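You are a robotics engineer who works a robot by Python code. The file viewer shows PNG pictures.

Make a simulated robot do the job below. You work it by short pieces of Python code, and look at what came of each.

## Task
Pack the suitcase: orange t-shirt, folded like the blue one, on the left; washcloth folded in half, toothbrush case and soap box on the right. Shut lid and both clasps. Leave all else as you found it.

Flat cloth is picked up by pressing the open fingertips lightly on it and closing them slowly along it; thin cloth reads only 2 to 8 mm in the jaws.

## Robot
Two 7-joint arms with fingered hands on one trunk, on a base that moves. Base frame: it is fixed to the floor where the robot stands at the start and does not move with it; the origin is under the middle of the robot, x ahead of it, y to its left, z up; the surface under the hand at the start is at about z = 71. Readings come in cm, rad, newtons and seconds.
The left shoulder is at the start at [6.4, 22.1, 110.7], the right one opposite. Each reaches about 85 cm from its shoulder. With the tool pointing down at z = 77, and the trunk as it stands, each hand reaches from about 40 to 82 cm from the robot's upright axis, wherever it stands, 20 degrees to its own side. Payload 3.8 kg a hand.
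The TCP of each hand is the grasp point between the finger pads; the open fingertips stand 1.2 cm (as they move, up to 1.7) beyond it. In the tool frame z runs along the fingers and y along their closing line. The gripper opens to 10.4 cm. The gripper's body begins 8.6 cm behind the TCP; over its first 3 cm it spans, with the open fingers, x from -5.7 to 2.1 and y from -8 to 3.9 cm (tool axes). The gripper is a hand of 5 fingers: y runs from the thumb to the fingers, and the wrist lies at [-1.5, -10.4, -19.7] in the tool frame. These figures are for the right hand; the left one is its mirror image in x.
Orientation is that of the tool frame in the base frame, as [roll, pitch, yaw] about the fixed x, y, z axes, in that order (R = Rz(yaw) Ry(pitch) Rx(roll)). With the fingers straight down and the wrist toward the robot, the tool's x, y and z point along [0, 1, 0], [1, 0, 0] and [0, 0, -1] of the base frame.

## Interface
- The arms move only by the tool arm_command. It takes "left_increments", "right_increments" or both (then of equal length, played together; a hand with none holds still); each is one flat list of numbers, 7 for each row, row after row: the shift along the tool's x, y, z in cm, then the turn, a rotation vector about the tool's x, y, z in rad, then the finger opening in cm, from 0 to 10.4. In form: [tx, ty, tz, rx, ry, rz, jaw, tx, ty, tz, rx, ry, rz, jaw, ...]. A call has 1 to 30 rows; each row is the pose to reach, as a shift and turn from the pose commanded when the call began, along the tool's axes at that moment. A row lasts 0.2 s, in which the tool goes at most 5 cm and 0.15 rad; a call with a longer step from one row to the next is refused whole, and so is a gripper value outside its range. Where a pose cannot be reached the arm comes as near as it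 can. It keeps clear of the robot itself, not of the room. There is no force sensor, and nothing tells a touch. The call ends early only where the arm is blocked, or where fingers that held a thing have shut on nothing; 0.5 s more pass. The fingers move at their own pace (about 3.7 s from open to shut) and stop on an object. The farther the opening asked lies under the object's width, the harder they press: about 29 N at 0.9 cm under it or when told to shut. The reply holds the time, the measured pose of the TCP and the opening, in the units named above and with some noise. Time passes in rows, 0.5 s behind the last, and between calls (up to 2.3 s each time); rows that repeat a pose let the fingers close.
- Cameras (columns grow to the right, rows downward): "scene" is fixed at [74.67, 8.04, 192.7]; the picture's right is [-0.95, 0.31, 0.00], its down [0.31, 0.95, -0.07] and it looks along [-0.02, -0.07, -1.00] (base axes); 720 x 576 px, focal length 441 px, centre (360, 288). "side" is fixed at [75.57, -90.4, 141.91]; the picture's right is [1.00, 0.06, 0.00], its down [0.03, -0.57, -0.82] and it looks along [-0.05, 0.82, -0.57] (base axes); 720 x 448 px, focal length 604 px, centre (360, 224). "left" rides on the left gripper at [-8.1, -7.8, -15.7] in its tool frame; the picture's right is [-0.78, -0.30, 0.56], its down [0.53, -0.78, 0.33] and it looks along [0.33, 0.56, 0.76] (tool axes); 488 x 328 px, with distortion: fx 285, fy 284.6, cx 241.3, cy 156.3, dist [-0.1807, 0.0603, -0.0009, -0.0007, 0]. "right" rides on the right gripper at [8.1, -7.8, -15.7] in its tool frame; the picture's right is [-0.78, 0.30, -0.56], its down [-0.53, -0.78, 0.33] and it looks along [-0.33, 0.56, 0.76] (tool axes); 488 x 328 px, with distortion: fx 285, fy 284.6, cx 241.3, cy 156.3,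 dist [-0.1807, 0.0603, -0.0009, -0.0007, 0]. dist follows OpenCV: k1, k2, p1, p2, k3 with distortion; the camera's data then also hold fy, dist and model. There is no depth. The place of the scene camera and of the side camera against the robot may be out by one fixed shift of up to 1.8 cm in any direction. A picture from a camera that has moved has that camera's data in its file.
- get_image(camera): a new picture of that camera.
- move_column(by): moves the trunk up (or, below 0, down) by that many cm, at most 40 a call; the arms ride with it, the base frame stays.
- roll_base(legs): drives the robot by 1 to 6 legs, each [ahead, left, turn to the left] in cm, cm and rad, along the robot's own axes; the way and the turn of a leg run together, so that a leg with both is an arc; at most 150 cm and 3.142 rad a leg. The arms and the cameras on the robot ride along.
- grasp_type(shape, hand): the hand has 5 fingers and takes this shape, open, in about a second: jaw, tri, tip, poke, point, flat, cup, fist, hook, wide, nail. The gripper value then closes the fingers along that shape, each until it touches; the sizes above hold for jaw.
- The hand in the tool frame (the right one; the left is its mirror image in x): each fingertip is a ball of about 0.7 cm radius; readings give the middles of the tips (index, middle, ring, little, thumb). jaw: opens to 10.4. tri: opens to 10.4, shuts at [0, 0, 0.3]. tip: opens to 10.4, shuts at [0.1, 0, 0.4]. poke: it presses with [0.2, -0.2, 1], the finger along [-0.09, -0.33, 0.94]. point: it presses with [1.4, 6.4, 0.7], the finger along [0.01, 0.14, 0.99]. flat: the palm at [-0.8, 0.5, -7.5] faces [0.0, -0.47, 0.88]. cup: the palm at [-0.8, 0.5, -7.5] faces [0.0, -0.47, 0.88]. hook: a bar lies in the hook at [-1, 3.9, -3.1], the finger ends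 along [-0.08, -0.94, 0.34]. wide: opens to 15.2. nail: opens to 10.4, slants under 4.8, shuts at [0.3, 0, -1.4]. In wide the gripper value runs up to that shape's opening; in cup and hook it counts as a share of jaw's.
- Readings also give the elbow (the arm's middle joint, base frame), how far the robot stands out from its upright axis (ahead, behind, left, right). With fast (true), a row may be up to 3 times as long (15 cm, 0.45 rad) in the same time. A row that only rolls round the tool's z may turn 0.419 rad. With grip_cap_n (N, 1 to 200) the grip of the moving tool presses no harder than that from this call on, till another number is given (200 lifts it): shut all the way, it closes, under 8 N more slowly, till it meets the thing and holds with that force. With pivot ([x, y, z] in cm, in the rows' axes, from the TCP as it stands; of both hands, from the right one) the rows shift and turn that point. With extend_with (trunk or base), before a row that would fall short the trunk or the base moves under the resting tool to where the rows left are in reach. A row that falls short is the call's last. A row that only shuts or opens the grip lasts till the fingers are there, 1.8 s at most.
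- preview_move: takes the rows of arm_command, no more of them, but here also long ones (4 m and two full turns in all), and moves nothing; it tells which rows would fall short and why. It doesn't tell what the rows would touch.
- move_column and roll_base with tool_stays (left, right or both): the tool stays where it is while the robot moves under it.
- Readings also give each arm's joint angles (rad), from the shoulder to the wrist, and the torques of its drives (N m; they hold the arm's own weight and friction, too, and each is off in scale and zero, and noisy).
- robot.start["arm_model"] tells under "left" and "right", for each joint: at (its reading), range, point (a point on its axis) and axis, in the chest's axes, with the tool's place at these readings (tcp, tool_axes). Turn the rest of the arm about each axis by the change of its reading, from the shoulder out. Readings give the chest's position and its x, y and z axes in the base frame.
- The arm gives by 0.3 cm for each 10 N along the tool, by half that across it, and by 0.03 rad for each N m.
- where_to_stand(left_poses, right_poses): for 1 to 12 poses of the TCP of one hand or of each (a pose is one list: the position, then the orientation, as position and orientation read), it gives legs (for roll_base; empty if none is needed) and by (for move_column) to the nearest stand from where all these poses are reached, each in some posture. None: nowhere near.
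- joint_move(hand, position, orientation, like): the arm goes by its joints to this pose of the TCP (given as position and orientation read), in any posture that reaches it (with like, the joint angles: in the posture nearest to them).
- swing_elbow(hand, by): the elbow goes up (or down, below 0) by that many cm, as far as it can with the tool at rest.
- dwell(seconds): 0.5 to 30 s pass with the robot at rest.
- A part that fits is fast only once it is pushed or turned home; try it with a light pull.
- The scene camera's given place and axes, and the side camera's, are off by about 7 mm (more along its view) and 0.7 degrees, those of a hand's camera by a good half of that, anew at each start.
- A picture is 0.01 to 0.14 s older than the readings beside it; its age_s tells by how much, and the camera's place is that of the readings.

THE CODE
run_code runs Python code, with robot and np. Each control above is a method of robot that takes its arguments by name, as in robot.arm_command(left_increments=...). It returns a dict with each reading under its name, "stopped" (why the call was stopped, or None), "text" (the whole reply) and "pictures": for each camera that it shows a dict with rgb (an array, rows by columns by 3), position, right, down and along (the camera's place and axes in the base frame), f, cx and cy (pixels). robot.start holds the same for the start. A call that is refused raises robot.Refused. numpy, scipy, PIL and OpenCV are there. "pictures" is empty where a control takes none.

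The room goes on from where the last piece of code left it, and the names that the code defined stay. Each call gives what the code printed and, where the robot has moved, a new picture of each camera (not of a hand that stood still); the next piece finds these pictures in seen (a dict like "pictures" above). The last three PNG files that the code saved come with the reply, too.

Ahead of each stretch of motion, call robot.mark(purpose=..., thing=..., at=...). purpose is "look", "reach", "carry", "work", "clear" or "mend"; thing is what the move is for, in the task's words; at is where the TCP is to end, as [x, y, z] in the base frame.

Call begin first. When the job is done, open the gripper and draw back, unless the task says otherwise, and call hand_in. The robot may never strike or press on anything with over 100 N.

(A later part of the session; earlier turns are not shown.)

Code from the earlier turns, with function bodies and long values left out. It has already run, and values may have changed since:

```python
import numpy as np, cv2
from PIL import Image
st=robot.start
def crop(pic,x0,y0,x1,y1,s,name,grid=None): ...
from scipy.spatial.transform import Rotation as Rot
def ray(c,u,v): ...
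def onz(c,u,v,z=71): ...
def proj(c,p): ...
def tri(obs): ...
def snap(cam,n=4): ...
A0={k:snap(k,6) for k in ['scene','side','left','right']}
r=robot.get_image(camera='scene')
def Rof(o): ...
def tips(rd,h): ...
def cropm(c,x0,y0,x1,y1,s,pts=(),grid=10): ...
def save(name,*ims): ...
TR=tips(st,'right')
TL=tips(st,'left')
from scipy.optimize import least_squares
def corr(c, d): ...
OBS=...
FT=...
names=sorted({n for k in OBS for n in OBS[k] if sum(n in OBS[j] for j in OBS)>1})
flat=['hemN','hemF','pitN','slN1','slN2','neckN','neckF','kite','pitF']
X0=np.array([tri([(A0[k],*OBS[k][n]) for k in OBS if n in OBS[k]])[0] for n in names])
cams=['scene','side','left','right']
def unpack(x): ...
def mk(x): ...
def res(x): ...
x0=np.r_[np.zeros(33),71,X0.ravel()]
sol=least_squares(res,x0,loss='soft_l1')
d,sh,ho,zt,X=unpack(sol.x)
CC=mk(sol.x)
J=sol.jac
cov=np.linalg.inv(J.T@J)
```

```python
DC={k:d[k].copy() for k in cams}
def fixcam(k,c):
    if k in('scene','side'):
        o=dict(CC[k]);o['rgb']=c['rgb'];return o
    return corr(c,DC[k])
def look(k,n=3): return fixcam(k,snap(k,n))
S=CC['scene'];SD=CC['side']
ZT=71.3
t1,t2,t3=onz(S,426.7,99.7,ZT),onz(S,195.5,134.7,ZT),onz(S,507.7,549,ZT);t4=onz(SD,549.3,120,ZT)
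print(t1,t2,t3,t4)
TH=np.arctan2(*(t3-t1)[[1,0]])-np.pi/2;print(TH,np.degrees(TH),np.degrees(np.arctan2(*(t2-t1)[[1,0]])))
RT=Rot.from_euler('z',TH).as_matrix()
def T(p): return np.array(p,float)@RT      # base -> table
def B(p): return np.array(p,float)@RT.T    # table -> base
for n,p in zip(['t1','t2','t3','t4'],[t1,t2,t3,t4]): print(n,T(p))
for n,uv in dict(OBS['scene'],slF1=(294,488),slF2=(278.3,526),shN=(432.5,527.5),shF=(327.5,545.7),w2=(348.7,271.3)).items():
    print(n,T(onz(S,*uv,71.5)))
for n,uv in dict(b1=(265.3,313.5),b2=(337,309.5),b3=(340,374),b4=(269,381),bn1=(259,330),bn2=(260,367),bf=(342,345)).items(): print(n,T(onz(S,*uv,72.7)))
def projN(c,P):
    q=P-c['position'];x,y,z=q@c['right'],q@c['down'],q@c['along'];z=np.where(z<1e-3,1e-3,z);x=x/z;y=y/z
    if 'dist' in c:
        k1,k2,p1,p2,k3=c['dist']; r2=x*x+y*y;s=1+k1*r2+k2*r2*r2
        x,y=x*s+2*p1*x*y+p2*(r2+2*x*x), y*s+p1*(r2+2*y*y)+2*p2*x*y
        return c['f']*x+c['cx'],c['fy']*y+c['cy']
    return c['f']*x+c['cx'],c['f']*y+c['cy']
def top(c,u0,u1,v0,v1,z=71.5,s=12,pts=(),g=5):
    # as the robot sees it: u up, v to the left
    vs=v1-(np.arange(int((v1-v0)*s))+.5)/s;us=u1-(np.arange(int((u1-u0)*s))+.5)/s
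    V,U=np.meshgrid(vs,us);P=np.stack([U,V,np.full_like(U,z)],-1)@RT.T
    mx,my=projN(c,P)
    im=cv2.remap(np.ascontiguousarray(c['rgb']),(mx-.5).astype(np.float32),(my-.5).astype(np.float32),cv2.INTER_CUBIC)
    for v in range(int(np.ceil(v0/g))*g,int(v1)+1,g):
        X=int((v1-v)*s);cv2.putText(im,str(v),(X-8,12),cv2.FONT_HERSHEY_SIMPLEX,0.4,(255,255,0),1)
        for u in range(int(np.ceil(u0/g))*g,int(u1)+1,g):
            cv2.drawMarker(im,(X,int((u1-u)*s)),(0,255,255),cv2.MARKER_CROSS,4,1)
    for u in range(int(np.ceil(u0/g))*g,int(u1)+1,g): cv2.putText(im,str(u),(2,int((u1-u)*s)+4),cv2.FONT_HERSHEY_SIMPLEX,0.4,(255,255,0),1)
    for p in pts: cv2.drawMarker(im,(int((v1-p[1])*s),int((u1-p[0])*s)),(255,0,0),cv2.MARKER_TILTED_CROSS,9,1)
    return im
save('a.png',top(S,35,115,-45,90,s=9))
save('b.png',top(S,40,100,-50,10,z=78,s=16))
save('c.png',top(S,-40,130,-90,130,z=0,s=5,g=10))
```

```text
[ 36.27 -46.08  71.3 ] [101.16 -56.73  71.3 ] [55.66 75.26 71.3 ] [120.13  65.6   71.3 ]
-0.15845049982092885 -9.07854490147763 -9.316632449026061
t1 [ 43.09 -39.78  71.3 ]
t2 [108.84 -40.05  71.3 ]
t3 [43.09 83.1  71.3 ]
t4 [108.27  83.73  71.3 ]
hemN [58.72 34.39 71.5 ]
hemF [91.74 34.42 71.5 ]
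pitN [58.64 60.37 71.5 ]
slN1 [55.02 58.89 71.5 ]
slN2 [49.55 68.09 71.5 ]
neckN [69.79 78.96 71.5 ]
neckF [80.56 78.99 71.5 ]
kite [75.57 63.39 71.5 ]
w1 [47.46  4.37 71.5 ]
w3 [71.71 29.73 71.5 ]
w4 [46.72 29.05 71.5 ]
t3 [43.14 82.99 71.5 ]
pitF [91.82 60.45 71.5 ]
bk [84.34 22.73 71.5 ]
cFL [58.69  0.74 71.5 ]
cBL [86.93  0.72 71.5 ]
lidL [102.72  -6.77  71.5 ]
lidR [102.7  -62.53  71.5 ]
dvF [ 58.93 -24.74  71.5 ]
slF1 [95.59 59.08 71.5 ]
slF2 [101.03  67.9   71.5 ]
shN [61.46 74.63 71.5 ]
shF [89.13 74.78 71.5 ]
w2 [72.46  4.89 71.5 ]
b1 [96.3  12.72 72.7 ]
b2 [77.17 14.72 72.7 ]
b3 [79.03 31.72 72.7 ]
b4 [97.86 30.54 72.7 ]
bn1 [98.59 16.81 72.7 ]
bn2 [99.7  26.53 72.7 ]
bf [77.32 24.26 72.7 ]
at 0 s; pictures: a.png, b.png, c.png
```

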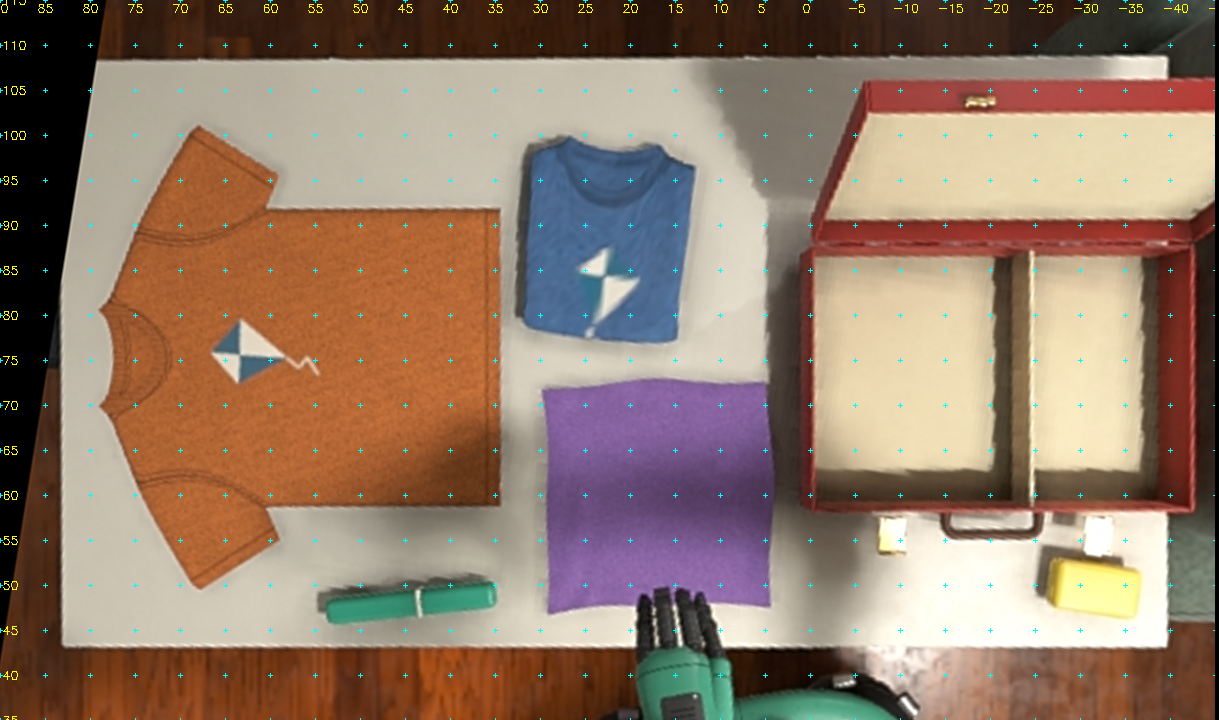

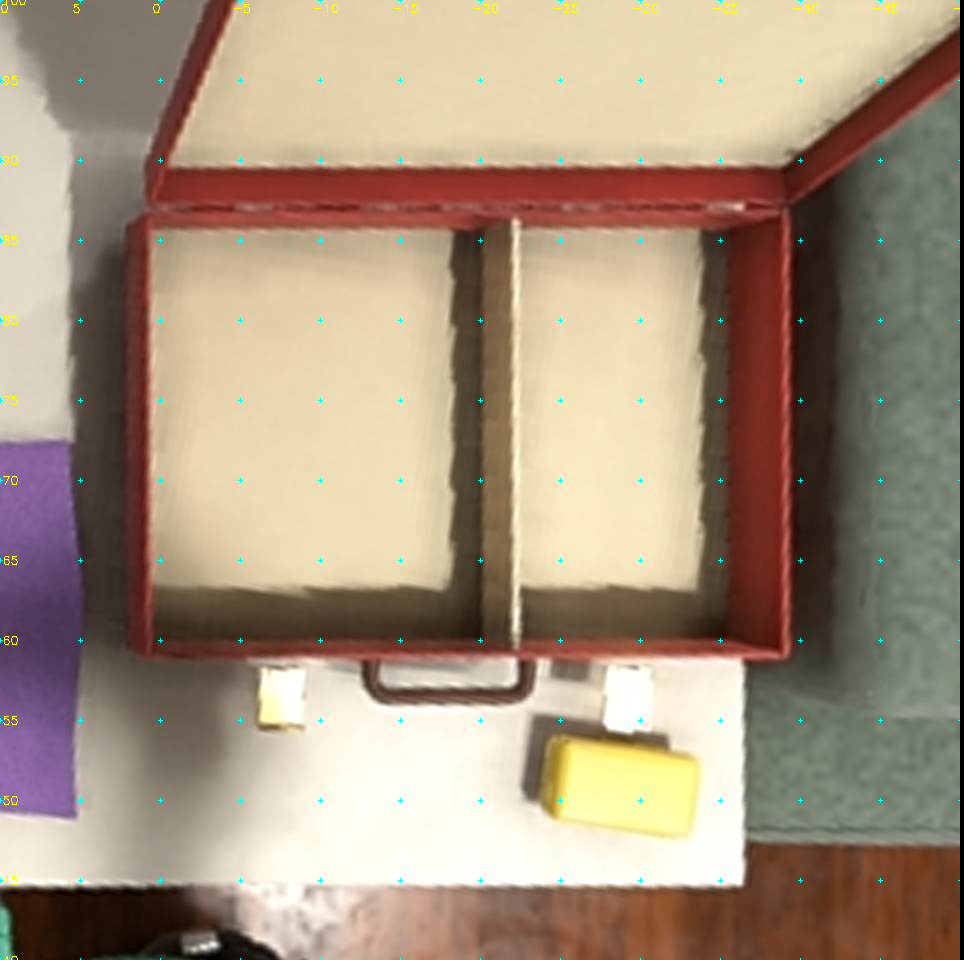

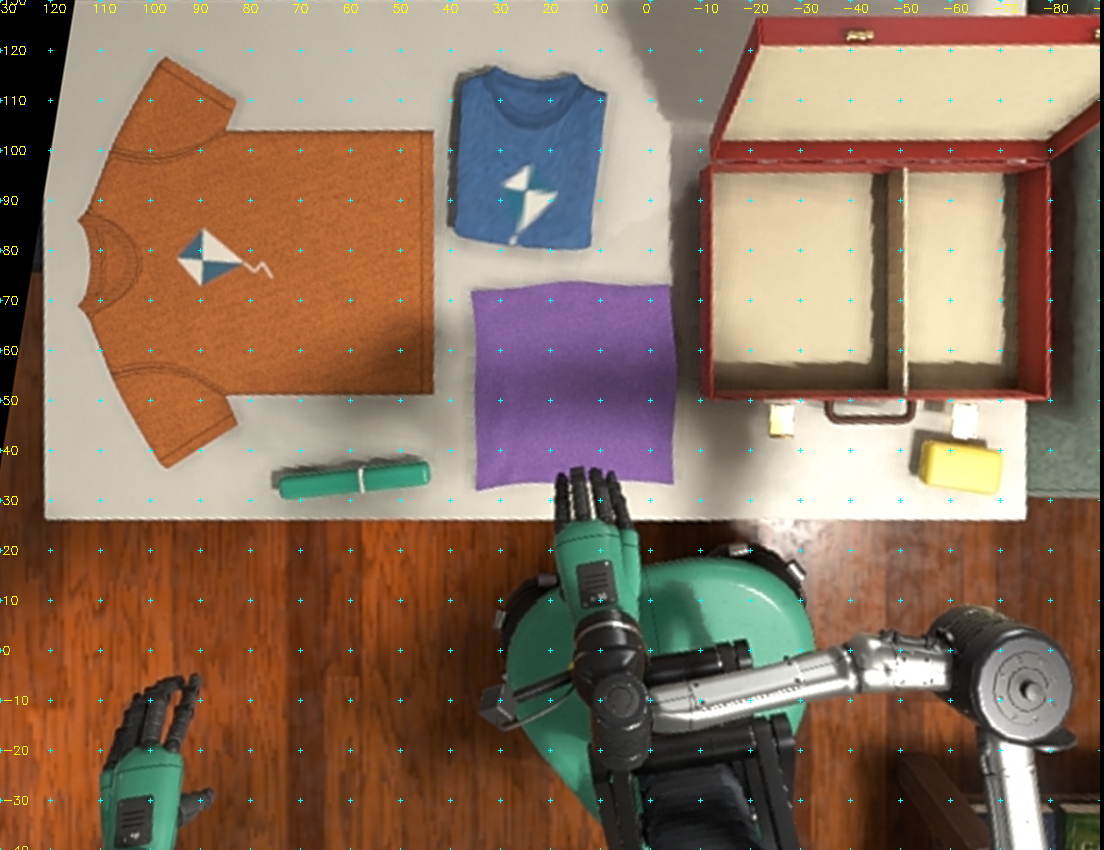

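```python
save('a.png',cropm(SD,0,100,260,448,3,grid=20))
save('b.png',cropm(S,450,20,720,340,3,grid=20))
save('c.png',cropm(SD,225,270,285,310,9),cropm(SD,170,375,230,420,9),)
def ony(c,u,v,y):
    o,d=ray(c,u,v);return o+d*(y-o[1])/d[1]
for y in (-14,-10):
    print([ony(SD,*uv,y) for uv in [(106,218),(100,265),(85,338)]])
for p in [(100,47),(410,0),(300,105),(400,104)]: print(T(onz(SD,*p,0)))
for p in [(537,135),(530,0),(720,30)]: print(T(onz(S,*p,0)),T(onz(S,*p,55)))
```

```text
[array([ 31.77, -14.  ,  88.37]), array([ 28.46, -14.  ,  78.76]), array([ 21.4 , -14.  ,  61.31])]
[array([ 29.47, -10.  ,  85.59]), array([ 26.  , -10.  ,  75.48]), array([ 18.57, -10.  ,  57.13])]
[-183.44  302.91    0.  ]
[ 14.93 483.52   0.  ]
[-13.45 235.93   0.  ]
[ 43.02 250.35   0.  ]
[-19.75 -51.12   0.  ] [  6.54 -30.75  55.  ]
[ -28.83 -114.48    0.  ] [  0.08 -75.88  55.  ]
[-111.58  -86.4     0.  ] [-58.85 -55.88  55.  ]
at 0 s; pictures: a.png, b.png, c.png
```

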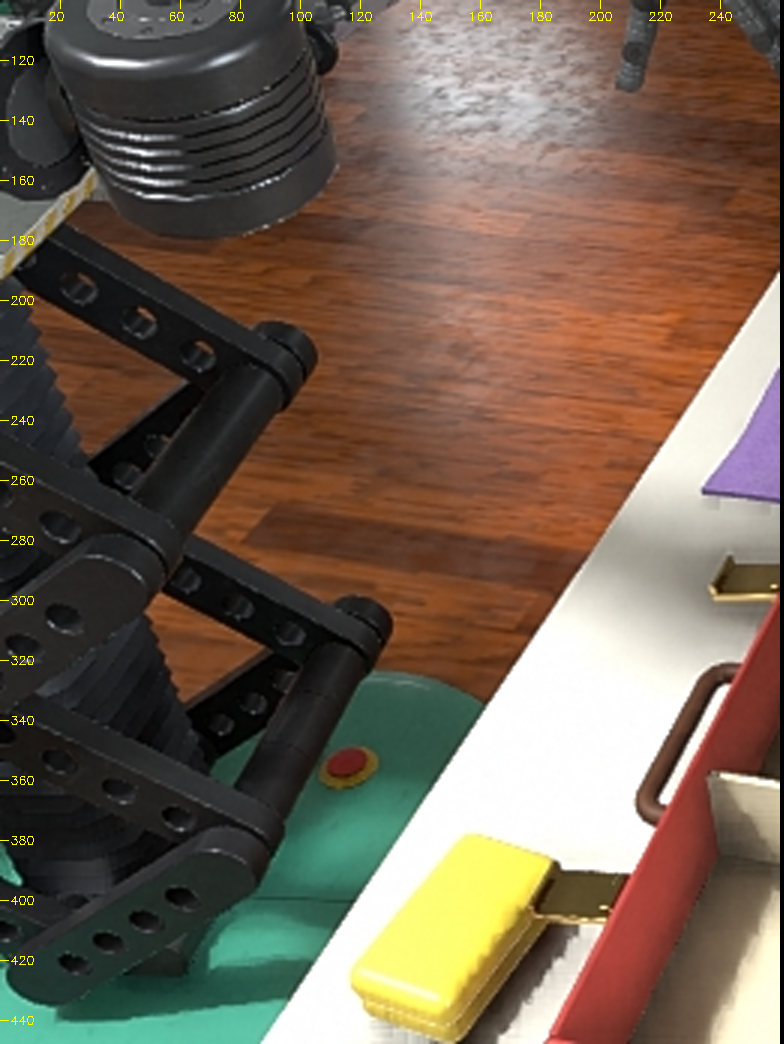

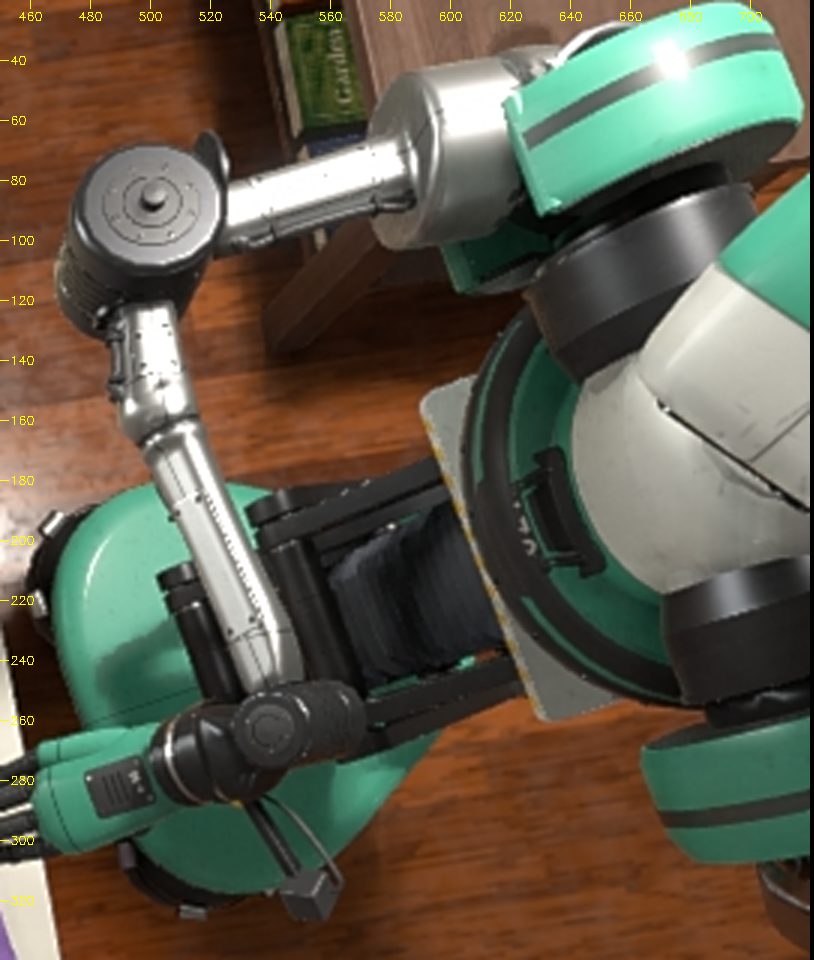

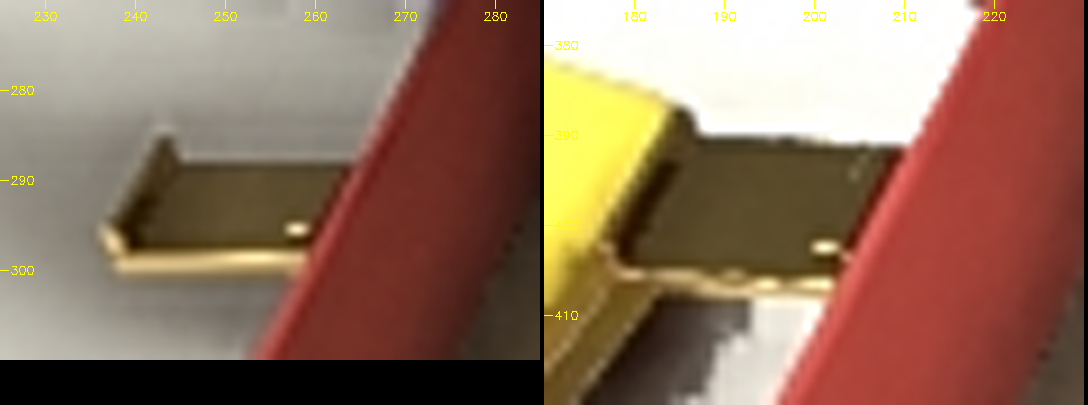

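```python
AM=st['arm_model']
def rodr(a,t):
    K=np.array([[0,-a[2],a[1]],[a[2],0,-a[0]],[-a[1],a[0],0]]);return np.eye(3)+np.sin(t)*K+(1-np.cos(t))*K@K
AMn={}
for h in AM:
    m=AM[h];ax=np.array(m['axis']);ax/=np.linalg.norm(ax,axis=1)[:,None]
    Ta=np.array(m['tool_axes']).T;U,_,Vt=np.linalg.svd(Ta)
    AMn[h]=(np.array(m['at']),ax,np.array(m['point']),np.array(m['tcp']),U@Vt,np.array(m['range']))
def fk(h,q,full=False):
    at,ax,pt,tcp,Ta,rg=AMn[h];R=np.eye(3);t=np.zeros(3);pts=[];axs=[]
    for i in range(7):
        pts.append(R@pt[i]+t);axs.append(R@ax[i])
        Ri=rodr(ax[i],q[i]-at[i]);t=t+R@(pt[i]-Ri@pt[i]);R=R@Ri
    return (R@tcp+t,R@Ta,np.array(pts),np.array(axs)) if full else (R@tcp+t,R@Ta)
def ik(h,p,R,q0,it=60,w=0.05):
    rg=AMn[h][5];q=np.array(q0,float);mid=rg.mean(1);half=(rg[:,1]-rg[:,0])/2
    for k in range(it):
        pp,RR,pts,axs=fk(h,q,True)
        e=np.r_[(p-pp)/30,Rot.from_matrix(R@RR.T).as_rotvec()]
        J=np.vstack([np.cross(axs,pp-pts).T/30,axs.T])
        Ji=J.T@np.linalg.inv(J@J.T+1e-3*np.eye(6))
        g=-((q-mid)/half)**5*w*(k<it-8)
        dq=Ji@e+(np.eye(7)-Ji@J)@g
        dq*=min(1,0.3/np.abs(dq).max());q=np.clip(q+dq,rg[:,0]+.02,rg[:,1]-.02)
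    pp,RR=fk(h,q)
    return q,np.linalg.norm(p-pp),np.linalg.norm(Rot.from_matrix(R@RR.T).as_rotvec())
R0=np.array([[0,1,0],[1,0,0],[0,0,-1.]]).T
def O(yaw=0,tilt=0,roll=0):
    return Rot.from_euler('z',yaw,degrees=True).as_matrix()@Rot.from_euler('y',-tilt,degrees=True).as_matrix()@Rot.from_euler('x',roll,degrees=True).as_matrix()@R0
CH=np.array(st['chest axes']).T;CP=np.array(st['chest position'])
def check(h,stand,path,q0=None,dz=0):
    q=np.array(st[h+'_joint angles']) if q0 is None else q0
    Rb=Rot.from_euler('z',stand[2],degrees=True).as_matrix()
    for p,R in path:
        pl=Rb.T@(np.array(p,float)-[stand[0],stand[1],dz]);Rl=Rb.T@R
        q,e,er=ik(h,CH.T@(pl-CP),CH.T@Rl,q)
        el=Rb@(CH@fk(h,q,True)[2][3]+CP)+[stand[0],stand[1],dz]
        print(h[0],np.array(p,float),'err %.1f %.2f'%(e,er),q,'elbow',el.round(0))
    return q
pts=fk('left',AMn['left'][0],True)[2];print(np.linalg.norm(np.diff(pts,axis=0),axis=1),np.linalg.norm(pts[3]-pts[1]),np.linalg.norm(pts[5]-pts[3]))
for ub in (8,13):
    print('ub',ub)
    check('left',(ub,52,0),[((54,66,80),O()),((54,66,72.4),O()),((60,66,100),O(0,15)),((54,66,120),O(0,30)),((70,66,104),O(0,20)),((87,66,86),O(0,10)),((74,66,74),O()),((85,66,74),O()),((83,37,72.4),O(-70)),((83,77,74),O(-70))])
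    check('right',(ub,52,0),[((58,45,85),O()),((61,36,72.4),O()),((65,36,93),O(0,15)),((54,36,111),O(0,30)),((70,36,95),O(0,20)),((86,36,78),O(0,10)),((79,36,74),O()),((70,37,72.4),O(70)),((70,77,74),O(70))])
```

```text
[ 6.9   8.77 20.65 10.9  22.3   5.5 ] 29.355806921289016 32.92646655807452
ub 8
l [54. 66. 80.] err 0.0 0.00 [ 0.56  0.76 -0.69  2.26  0.35 -1.53  0.92] elbow [25. 93. 91.]
l [54.  66.  72.4] err 0.0 0.00 [ 0.47  0.76 -0.78  2.14  0.21 -1.33  0.96] elbow [23. 93. 90.]
l [ 60.  66. 100.] err 0.0 0.00 [ 1.12  0.78 -0.7   2.27  0.58 -1.7   0.95] elbow [33. 93. 99.]
l [ 54.  66. 120.] err 0.0 0.00 [ 1.88  0.91 -0.88  2.32  1.   -1.78  1.13] elbow [ 34.  96. 115.]
l [ 70.  66. 104.] err 0.0 0.00 [ 1.63  0.82 -1.18  1.92  0.73 -1.36  1.03] elbow [ 36.  94. 109.]
l [87. 66. 86.] err 0.0 0.00 [ 1.52  0.28 -1.26  0.77  0.8  -0.85  0.62] elbow [ 43.  79. 105.]
l [74. 66. 74.] err 0.0 0.00 [ 1.25  0.56 -1.31  1.33  0.67 -1.01  0.91] elbow [38. 87. 99.]
l [85. 66. 74.] err 0.9 0.00 [ 1.47 -0.07 -1.34  0.08  1.15 -0.67  0.23] elbow [ 42.  69. 103.]
l [83.  37.  72.4] err 10.1 0.11 [ 1.39 -0.3  -1.22  0.18  1.63 -0.77 -1.02] elbow [ 40.  63. 102.]
l [83. 77. 74.] err 8.0 0.03 [ 1.48  0.2  -1.06  0.05  1.76 -1.26 -1.58] elbow [ 43.  77. 104.]
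r [58. 45. 85.] err 0.0 0.00 [ 1.68  0.74 -1.67  2.09 -2.34  1.36 -1.68] elbow [ 38.  12. 108.]
r [61.  36.  72.4] err 0.0 0.00 [ 1.45  0.9  -1.77  1.9  -2.59  1.01 -1.75] elbow [ 34.   9. 104.]
r [65. 36. 93.] err 0.0 0.00 [ 1.77  1.01 -1.62  2.11 -2.45  1.18 -1.84] elbow [ 32.   7. 111.]
r [ 54.  36. 111.] err 1.5 0.04 [ 2.09  1.21 -1.37  2.49 -2.22  1.47 -1.82] elbow [ 26.   4. 115.]
r [70. 36. 95.] err 0.0 0.00 [ 1.81  0.94 -1.65  1.97 -2.5   1.09 -1.85] elbow [ 34.   8. 111.]
r [86. 36. 78.] err 0.0 0.00 [ 1.59  0.3  -1.81  0.73 -2.06  0.58 -2.31] elbow [ 43.  24. 105.]
r [79. 36. 74.] err 0.0 0.00 [ 1.59  0.45 -1.83  1.02 -2.06  0.72 -2.23] elbow [ 41.  20. 105.]
r [70.  37.  72.4] err 4.9 1.26 [ 1.23  0.44 -1.03  0.83 -1.54  1.1  -2.98] elbow [39. 20. 98.]
r [70. 77. 74.] err 9.7 1.16 [ 1.41 -0.38 -1.3   0.05 -1.51  0.75 -2.98] elbow [ 39.  43. 103.]
ub 13
l [54. 66. 80.] err 0.0 0.00 [ 0.36  0.76 -0.6   2.43  0.25 -1.59  0.91] elbow [26. 93. 89.]
l [54.  66.  72.4] err 0.0 0.00 [ 0.26  0.78 -0.69  2.29  0.11 -1.37  0.96] elbow [23. 93. 89.]
l [ 60.  66. 100.] err 0.0 0.00 [ 1.04  0.8  -0.64  2.45  0.59 -1.8   1.  ] elbow [37. 94. 98.]
l [ 54.  66. 120.] err 0.0 0.00 [ 2.08  1.   -0.96  2.44  1.18 -1.79  1.26] elbow [ 36.  97. 118.]
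l [ 70.  66. 104.] err 0.0 0.00 [ 1.74  0.94 -1.3   2.12  0.79 -1.39  1.17] elbow [ 39.  96. 111.]
l [87. 66. 86.] err 0.0 0.00 [ 1.52  0.5  -1.39  1.18  0.76 -0.94  0.87] elbow [ 46.  86. 105.]
l [74. 66. 74.] err 0.0 0.00 [ 1.27  0.7  -1.41  1.59  0.63 -1.05  1.08] elbow [ 41.  91. 100.]
l [85. 66. 74.] err 0.0 0.00 [ 1.35  0.37 -1.33  0.93  0.8  -0.88  0.73] elbow [ 46.  82. 100.]
l [83.  37.  72.4] err 9.9 0.04 [ 1.31 -0.23 -1.22  0.38  1.48 -0.88 -0.86] elbow [ 45.  65. 100.]
l [83. 77. 74.] err 3.0 0.01 [ 1.45  0.24 -1.    0.1   1.71 -1.26 -1.58] elbow [ 47.  79. 103.]
r [58. 45. 85.] err 0.0 0.00 [ 1.68  0.79 -1.7   2.26 -2.38  1.44 -1.57] elbow [ 42.  11. 109.]
r [61.  36.  72.4] err 0.0 0.00 [ 1.42  0.99 -1.78  2.08 -2.68  1.08 -1.67] elbow [ 37.   7. 104.]
r [65. 36. 93.] err 0.0 0.00 [ 1.74  1.11 -1.59  2.3  -2.48  1.26 -1.79] elbow [ 35.   5. 110.]
r [ 54.  36. 111.] err 7.1 0.20 [ 2.1   1.3  -1.26  2.49 -2.1   1.54 -1.78] elbow [ 29.   2. 115.]
r [70. 36. 95.] err 0.0 0.00 [ 1.77  1.04 -1.61  2.17 -2.53  1.19 -1.8 ] elbow [ 37.   6. 111.]
r [86. 36. 78.] err 0.0 0.00 [ 1.61  0.52 -1.8   1.15 -2.34  0.69 -2.02] elbow [ 46.  18. 106.]
r [79. 36. 74.] err 0.0 0.00 [ 1.59  0.61 -1.82  1.35 -2.25  0.81 -2.03] elbow [ 44.  15. 106.]
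r [70.  37.  72.4] err 4.1 1.05 [ 1.13  0.68 -1.1   1.26 -1.55  1.01 -2.98] elbow [40. 14. 97.]
r [70. 77. 74.] err 5.6 0.93 [ 1.4  -0.38 -1.39  0.24 -1.56  0.75 -2.98] elbow [ 44.  43. 102.]
at 0 s; pictures: none, as the robot has not moved
```

```python
qn=np.array([1.0,0.76,-1.0,2.0,0.5,-1.4,0.9])
for ub,dz in ((4,0),(7,0),(7,-5)):
    print('ub',ub,dz)
    check('left',(ub,52,0),[((54,66,72.4),O(-15)),((54,66,95),O(-15,10)),((48,66,117),O(-15,10)),((66,66,100),O(-15,10)),((82,66,84),O(-15,5)),((72,66,73),O(-15)),((51,66,72.4),O(-15)),((79,66,73),O(-15,-10))],qn,dz)
    check('right',(ub,52,0),[((62,38,72.4),O(40)),((58,38,90),O(40,10)),((48,38,110),O(40,10)),((66,38,92),O(40,10)),((82,38,77),O(40,5)),((78,38,73),O(40))],qn,dz)
```

```text
ub 4 0
l [54.  66.  72.4] err 0.0 0.00 [ 0.8   0.9  -1.05  1.99  0.51 -1.05  0.82] elbow [23. 95. 95.]
l [54. 66. 95.] err 0.0 0.00 [ 1.14  1.03 -0.85  2.3   0.84 -1.34  0.84] elbow [ 25.  98. 103.]
l [ 48.  66. 117.] err 0.0 0.00 [ 1.93  0.98 -0.92  2.16  1.44 -1.67  0.88] elbow [ 28.  97. 116.]
l [ 66.  66. 100.] err 0.0 0.00 [ 1.61  0.85 -1.19  1.79  1.03 -1.2   0.68] elbow [ 32.  94. 109.]
l [82. 66. 84.] err 0.0 0.00 [ 1.52  0.25 -1.22  0.61  1.14 -0.81  0.09] elbow [ 39.  78. 105.]
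l [72. 66. 73.] err 0.0 0.00 [ 1.27  0.53 -1.3   1.16  0.9  -0.82  0.48] elbow [34. 86. 99.]
l [51.  66.  72.4] err 0.0 0.00 [ 0.98  1.01 -1.31  2.09  0.48 -1.01  1.01] elbow [24. 97. 99.]
l [79. 66. 73.] err 3.3 0.02 [ 1.43  0.1  -1.35  0.35  1.28 -0.87 -0.02] elbow [ 38.  74. 102.]
r [62.  38.  72.4] err 0.0 0.00 [ 1.02  0.77 -1.09  1.56  1.07 -0.84 -0.02] elbow [28. 11. 96.]
r [58. 38. 90.] err 0.0 0.00 [ 1.11  1.04 -0.91  2.01  1.19 -0.96  0.17] elbow [ 25.   6. 102.]
r [ 48.  38. 110.] err 0.0 0.00 [ 1.53  1.14 -0.73  2.23  1.58 -1.37  0.39] elbow [ 25.   4. 110.]
r [66. 38. 92.] err 0.0 0.00 [ 1.28  0.84 -0.98  1.67  1.28 -1.   -0.  ] elbow [ 30.  10. 102.]
r [82. 38. 77.] err 3.3 0.02 [ 1.4   0.23 -1.12  0.47  1.55 -0.79 -0.72] elbow [ 38.  26. 102.]
r [78. 38. 73.] err 1.5 0.01 [ 1.38  0.16 -1.15  0.35  1.54 -0.82 -0.75] elbow [ 38.  28. 101.]
ub 7 0
l [54.  66.  72.4] err 0.0 0.00 [ 0.75  0.95 -1.05  2.09  0.45 -1.07  0.88] elbow [25. 96. 95.]
l [54. 66. 95.] err 0.0 0.00 [ 1.11  1.09 -0.83  2.41  0.84 -1.36  0.9 ] elbow [ 27.  99. 103.]
l [ 48.  66. 117.] err 0.0 0.00 [ 1.97  1.02 -0.91  2.24  1.51 -1.7   0.94] elbow [ 30.  98. 116.]
l [ 66.  66. 100.] err 0.0 0.00 [ 1.61  0.92 -1.2   1.92  1.03 -1.22  0.75] elbow [ 33.  96. 109.]
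l [82. 66. 84.] err 0.0 0.00 [ 1.48  0.42 -1.27  0.94  1.06 -0.85  0.3 ] elbow [ 40.  83. 104.]
l [72. 66. 73.] err 0.0 0.00 [ 1.24  0.62 -1.32  1.34  0.84 -0.85  0.59] elbow [36. 89. 99.]
l [51.  66.  72.4] err 0.0 0.00 [ 0.95  1.06 -1.33  2.19  0.41 -1.03  1.07] elbow [25. 98. 99.]
l [79. 66. 73.] err 0.0 0.00 [ 1.41  0.14 -1.21  0.43  1.14 -0.91  0.02] elbow [ 41.  75. 102.]
r [62.  38.  72.4] err 0.0 0.00 [ 0.97  0.84 -1.09  1.7   1.02 -0.84  0.07] elbow [29. 10. 96.]
r [58. 38. 90.] err 0.0 0.00 [ 1.07  1.12 -0.9   2.13  1.17 -0.94  0.24] elbow [ 26.   5. 103.]
r [ 48.  38. 110.] err 0.0 0.00 [ 1.51  1.2  -0.68  2.32  1.63 -1.36  0.43] elbow [ 26.   3. 110.]
r [66. 38. 92.] err 0.0 0.00 [ 1.24  0.92 -0.96  1.81  1.26 -1.    0.07] elbow [ 31.   8. 102.]
r [82. 38. 77.] err 0.0 0.00 [ 1.41  0.15 -0.94  0.33  1.44 -0.85 -0.82] elbow [ 41.  28. 102.]
r [78. 38. 73.] err 0.0 0.00 [ 1.27  0.31 -1.02  0.69  1.31 -0.86 -0.55] elbow [39. 23. 99.]
ub 7 -5
l [54.  66.  72.4] err 0.0 0.00 [ 0.82  0.99 -1.01  2.18  0.56 -1.17  0.86] elbow [25. 97. 92.]
l [54. 66. 95.] err 0.0 0.00 [ 1.28  1.07 -0.82  2.38  0.99 -1.45  0.88] elbow [ 28.  99. 100.]
l [ 48.  66. 117.] err 0.0 0.00 [ 2.15  0.95 -0.97  2.09  1.58 -1.74  0.89] elbow [ 30.  96. 114.]
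l [ 66.  66. 100.] err 0.0 0.00 [ 1.77  0.9  -1.24  1.87  1.15 -1.27  0.72] elbow [ 34.  95. 107.]
l [82. 66. 84.] err 0.0 0.00 [ 1.58  0.44 -1.31  0.98  1.12 -0.92  0.31] elbow [ 41.  84. 101.]
l [72. 66. 73.] err 0.0 0.00 [ 1.35  0.67 -1.36  1.43  0.91 -0.92  0.61] elbow [36. 90. 96.]
l [51.  66.  72.4] err 0.0 0.00 [ 1.11  1.11 -1.37  2.29  0.55 -1.1   1.07] elbow [26. 99. 97.]
l [79. 66. 73.] err 0.0 0.00 [ 1.46  0.25 -1.26  0.65  1.15 -1.02  0.13] elbow [41. 78. 98.]
r [62.  38.  72.4] err 0.0 0.00 [ 1.02  0.87 -1.04  1.78  1.06 -0.95  0.09] elbow [30.  9. 93.]
r [58. 38. 90.] err 0.0 0.00 [ 1.15  1.1  -0.84  2.14  1.26 -1.06  0.24] elbow [27.  5. 99.]
r [ 48.  38. 110.] err 0.0 0.00 [ 1.69  1.11 -0.71  2.21  1.69 -1.48  0.44] elbow [ 28.   5. 107.]
r [66. 38. 92.] err 0.0 0.00 [ 1.36  0.92 -0.97  1.8   1.33 -1.08  0.09] elbow [ 32.   8. 100.]
r [82. 38. 77.] err 0.0 0.00 [ 1.43  0.27 -1.    0.58  1.41 -0.92 -0.62] elbow [41. 24. 98.]
r [78. 38. 73.] err 0.0 0.00 [ 1.32  0.39 -1.06  0.84  1.31 -0.94 -0.43] elbow [39. 21. 95.]
at 0 s; pictures: none, as the robot has not moved
```

```python
RD=st
CMD={}
def upd(r,reset=()):
    global RD
    RD=r
    for h in reset: CMD[h]=[T(r[h+'_position']),RT.T@Rof(r[h+'_orientation']),CMD[h][2] if h in CMD else 10.4]
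def pose(h,r=None):
    r=r or RD;return T(r[h+'_position']),RT.T@Rof(r[h+'_orientation'])
def show(r=None,hs=('left','right'),j=False):
    r=r or RD
    print('t',r['time_s'],'stopped',r['stopped'])
    for h in hs:
        p,R=pose(h,r)
        print(h,p,'dev',p-CMD[h][0],'rot dev %.3f'%np.linalg.norm(Rot.from_matrix(R@CMD[h][1].T).as_rotvec()),'grip',r[h+'_grip_width'])
        if j: print('   q',r[h+'_joint angles'],'tq',r[h+'_joint torques'],'\n   tips',r[h+'_fingertips'],'elbow',T(r[h+'_elbow']))
def basepose(r=None):
    x,y,a=(r or RD)['robot x, y, heading'];p=T([x,y,0]);return np.array([p[0],p[1],np.degrees(a-TH)])
def leg_to(u,v,deg=0):
    x,y,a=RD['robot x, y, heading'];g=B([u,v,0]);dth=TH+np.radians(deg)-a
    dl=np.array([[np.cos(a),np.sin(a)],[-np.sin(a),np.cos(a)]])@(g[:2]-[x,y])
    if abs(dth)>1e-4:
        V=np.array([[np.sin(dth),-(1-np.cos(dth))],[1-np.cos(dth),np.sin(dth)]])/dth;dl=np.linalg.solve(V,dl)
    return [float(dl[0]),float(dl[1]),float(dth)]
def mark(purpose,thing,at): robot.mark(purpose=purpose,thing=thing,at=[round(float(x),1) for x in B(at)])
upd(st,('left','right'))
lg=leg_to(9,52);print(lg)
mark('reach','orange t-shirt',[57.7,61.4,93.9])
r=robot.roll_base(legs=[lg]);upd(r,('left','right'));print(r['text']);print(basepose());show()
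```

```text
[12.845954942735512, 51.3398439773159, -0.15445049982092884]
time_s: 3.2
left_position: [58.65, 95.02, 93.74]
left_orientation: [3.141, 0.005, 1.421]
left_grip_width: 10.37
left_shape: jaw
left_fingertips: [[-0.55, 5.74, 0.3], [1.14, 5.89, 0.45], [2.76, 5.98, 0.03], [4.29, 5.74, -1.95], [0.01, -5.96, 0.29]]
left_joint angles: [-0.33, 0.812, 1.117, 2.131, 1.26, -1.593, -0.131]
left_joint torques: [2.05, 8.38, 5.51, 2.46, -0.12, 0.95, 0.02]
left_elbow: [22.0, 95.0, 94.29]
right_position: [66.05, 51.87, 93.95]
right_orientation: [3.14, -0.002, 1.423]
right_grip_width: 10.37
right_shape: jaw
right_fingertips: [[0.6, 5.8, 0.28], [-1.05, 5.89, 0.41], [-2.76, 5.99, 0.02], [-4.3, 5.7, -1.93], [0.01, -5.9, 0.18]]
right_joint angles: [1.686, 0.188, -1.422, 1.777, -2.265, 1.689, -1.656]
right_joint torques: [14.49, -0.89, 8.15, -0.79, -0.51, 0.03, 0.07]
right_elbow: [47.9, 20.29, 109.01]
trunk travel left (down, up): [-18.9, 26.8]
robot x, y, heading: [16.71, 50.2, -0.153]
stands out: [56.0, 34.0, 57.0, 33.0]
chest position: [18.93, 49.72, 111.4]
chest axes: [[0.9708, -0.1508, -0.1865], [0.1537, 0.9881, 0.0012], [0.1841, -0.0298, 0.9824]]
[ 8.58 52.21  0.31]
t 3.2 stopped None
left [ 42.92 103.08  93.74] dev [0. 0. 0.] rot dev 0.000 grip 10.37
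right [57.04 61.64 93.95] dev [0. 0. 0.] rot dev 0.000 grip 10.37
at 3 s; pictures: scene, right, left, side
```

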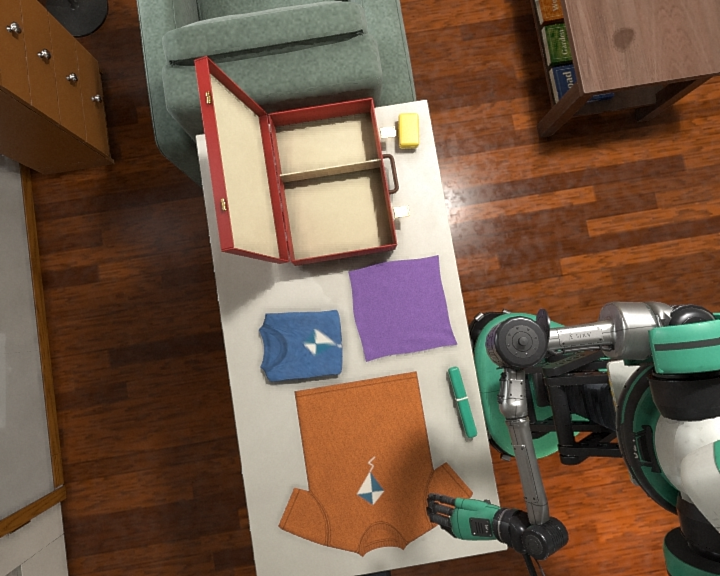

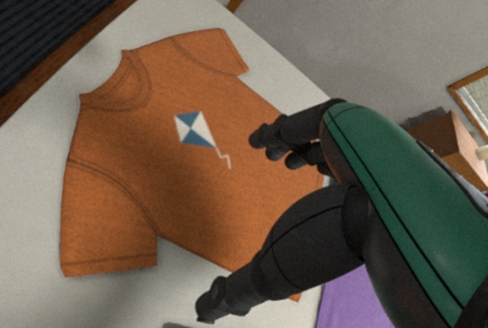

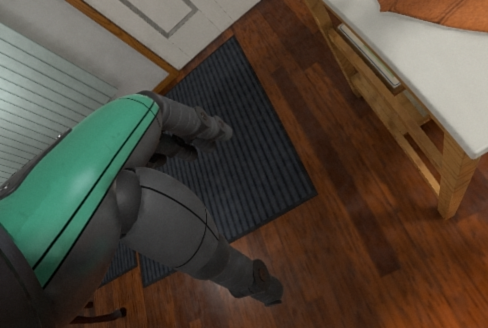

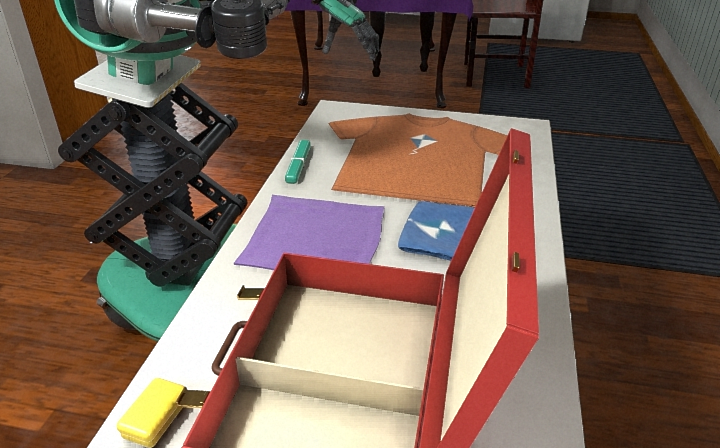

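```python
A1={k:snap(k,4) for k in cams};RD1=RD
cr=fixcam('right',A1['right'])
LM={n:p for n,p in zip(names,X)}
save('a.png',cropm(cr,40,10,340,320,3.5,[LM[n] for n in flat]+list(tips(RD,'right')),grid=20))
save('b.png',cropm(fixcam('scene',A1['scene']),415,480,480,540,8,tips(RD,'right')),cropm(fixcam('side',A1['side']),310,0,400,75,7,tips(RD,'right')))
def rows_for(h,path):
    p0,Rc,_=CMD[h];out=[]
    for p,R,j in path:
        out+=list(Rc.T@(np.array(p,float)-p0))+list(Rot.from_matrix(Rc.T@R).as_rotvec())+[float(j)]
    return [float(x) for x in out]
def preview(left=None,right=None):
    kw={}
    if left: kw['left_increments']=rows_for('left',left)
    if right: kw['right_increments']=rows_for('right',right)
    r=robot.preview_move(**kw);print(r['text']);return r
preview(right=[((62,38,80),O(35),6),((62,38,72.4),O(35),6),((58,38,90),O(35,10),6),((48,38,110),O(35,10),6),((66,38,92),O(35,10),6),((82,38,77),O(35,5),6),((78,38,73),O(35),6)]);
```

```text
right hand would fall short: row 6, 7 (row 6: joint 7 at its end (1 is at the shoulder); short by 10.4 cm and 0.035 rad; another posture of the arm reaches the last pose; with extend_with the robot looks for a place from which the rows are in reach)
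right fingertips at the last pose, as now bent (base frame): [[88.0, 28.3, 72.7], [88.8, 26.8, 72.6], [89.6, 25.3, 73.0], [90.0, 23.9, 74.9], [77.7, 22.7, 72.8]]
at 3 s; pictures: scene, side, a.png, b.png
```

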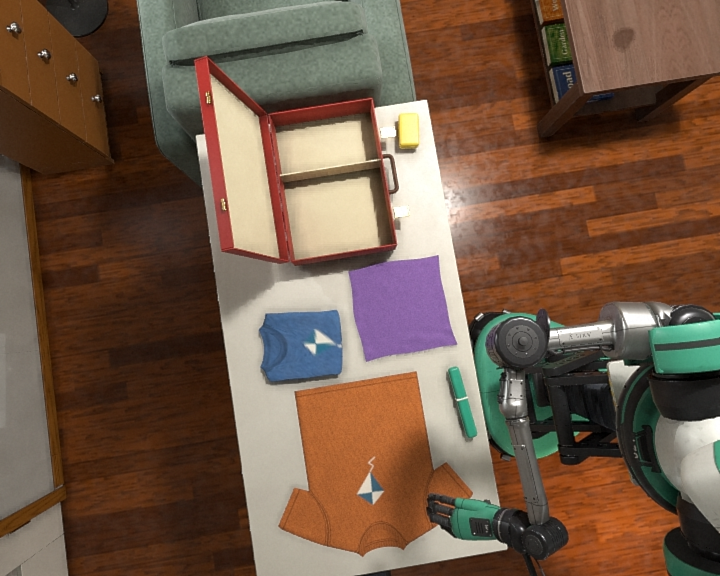

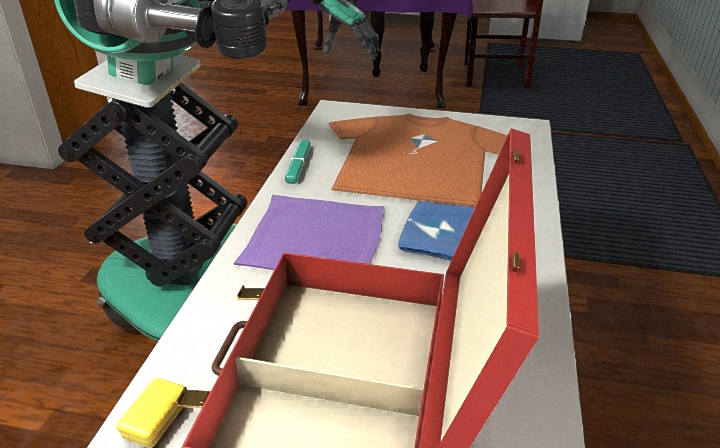

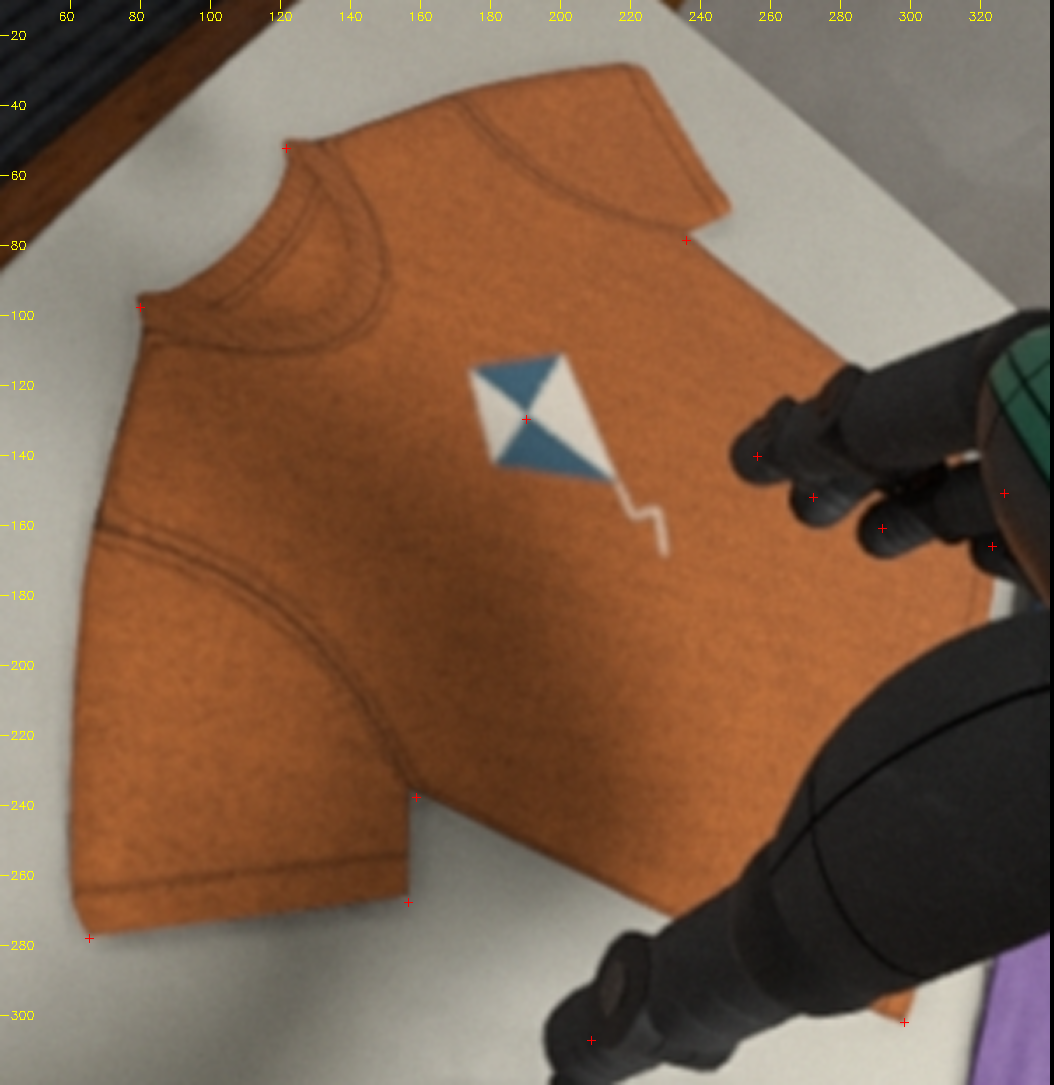

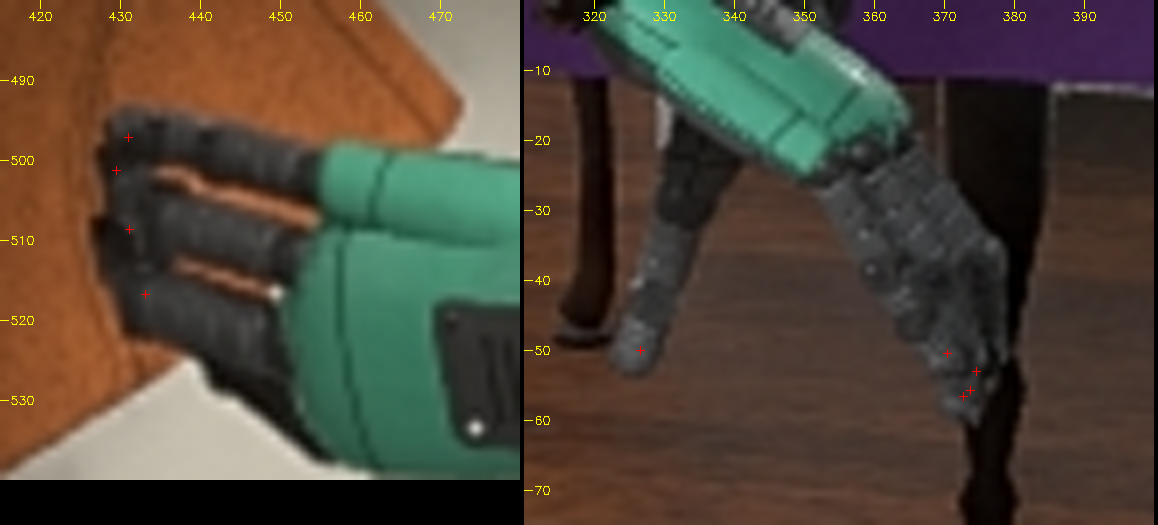

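```python
def jmove(h,p,R,like=None):
    kw=dict(hand=h,position=[float(x) for x in B(p)],orientation=[float(x) for x in Rot.from_matrix(RT@R).as_euler('xyz')])
    if like is not None: kw['like']=[float(x) for x in like]
    r=robot.joint_move(**kw);upd(r)
    if r['stopped'] is None: CMD[h]=[np.array(p,float),R,CMD[h][2]]
    else: upd(r,(h,))
    return r
qR=check('right',basepose(),[((62.3,37.5,86),O(40))],qn)
mark('reach','orange t-shirt hem corner',[62.3,37.5,86])
r=jmove('right',(62.3,37.5,86),O(40),qR);print(r['text']);show()
```

```text
r [62.3 37.5 86. ] err 0.0 0.00 [ 1.1   0.95 -0.94  1.92  1.17 -1.12  0.14] elbow [ 31.   8. 101.]
time_s: 7.8
left_position: [58.67, 95.1, 93.64]
left_orientation: [-3.14, 0.005, 1.421]
left_grip_width: 10.37
left_shape: jaw
left_fingertips: [[-0.55, 5.74, 0.3], [1.14, 5.89, 0.45], [2.76, 5.98, 0.03], [4.29, 5.74, -1.95], [0.01, -5.96, 0.29]]
left_joint angles: [-0.332, 0.81, 1.114, 2.131, 1.258, -1.592, -0.133]
left_joint torques: [2.07, 8.96, 5.58, 2.46, 0.01, 0.89, 0.06]
left_elbow: [22.0, 95.0, 94.29]
right_position: [67.45, 27.19, 85.94]
right_orientation: [3.138, -0.002, 2.113]
right_grip_width: 10.37
right_shape: jaw
right_fingertips: [[0.6, 5.8, 0.28], [-1.05, 5.89, 0.41], [-2.82, 6.01, 0.04], [-4.3, 5.7, -1.93], [0.01, -5.9, 0.18]]
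right_joint angles: [1.086, 0.942, -0.92, 1.913, 1.164, -1.119, 0.124]
right_joint torques: [13.15, 2.33, 7.96, 0.67, 0.26, 0.94, -0.04]
right_elbow: [31.89, 2.89, 100.3]
trunk travel left (down, up): [-18.9, 26.8]
robot x, y, heading: [16.7, 50.19, -0.153]
stands out: [62.0, 34.0, 57.0, 52.0]
chest position: [18.96, 49.79, 111.48]
chest axes: [[0.9709, -0.1508, -0.1861], [0.1535, 0.9881, 0.0], [0.1839, -0.0286, 0.9825]]
t 7.8 stopped None
left [ 42.93 103.17  93.64] dev [ 0.01  0.08 -0.1 ] rot dev 0.002 grip 10.37
right [62.31 37.49 85.94] dev [ 0.01 -0.01 -0.06] rot dev 0.005 grip 10.37
at 8 s; pictures: scene, right, side
```

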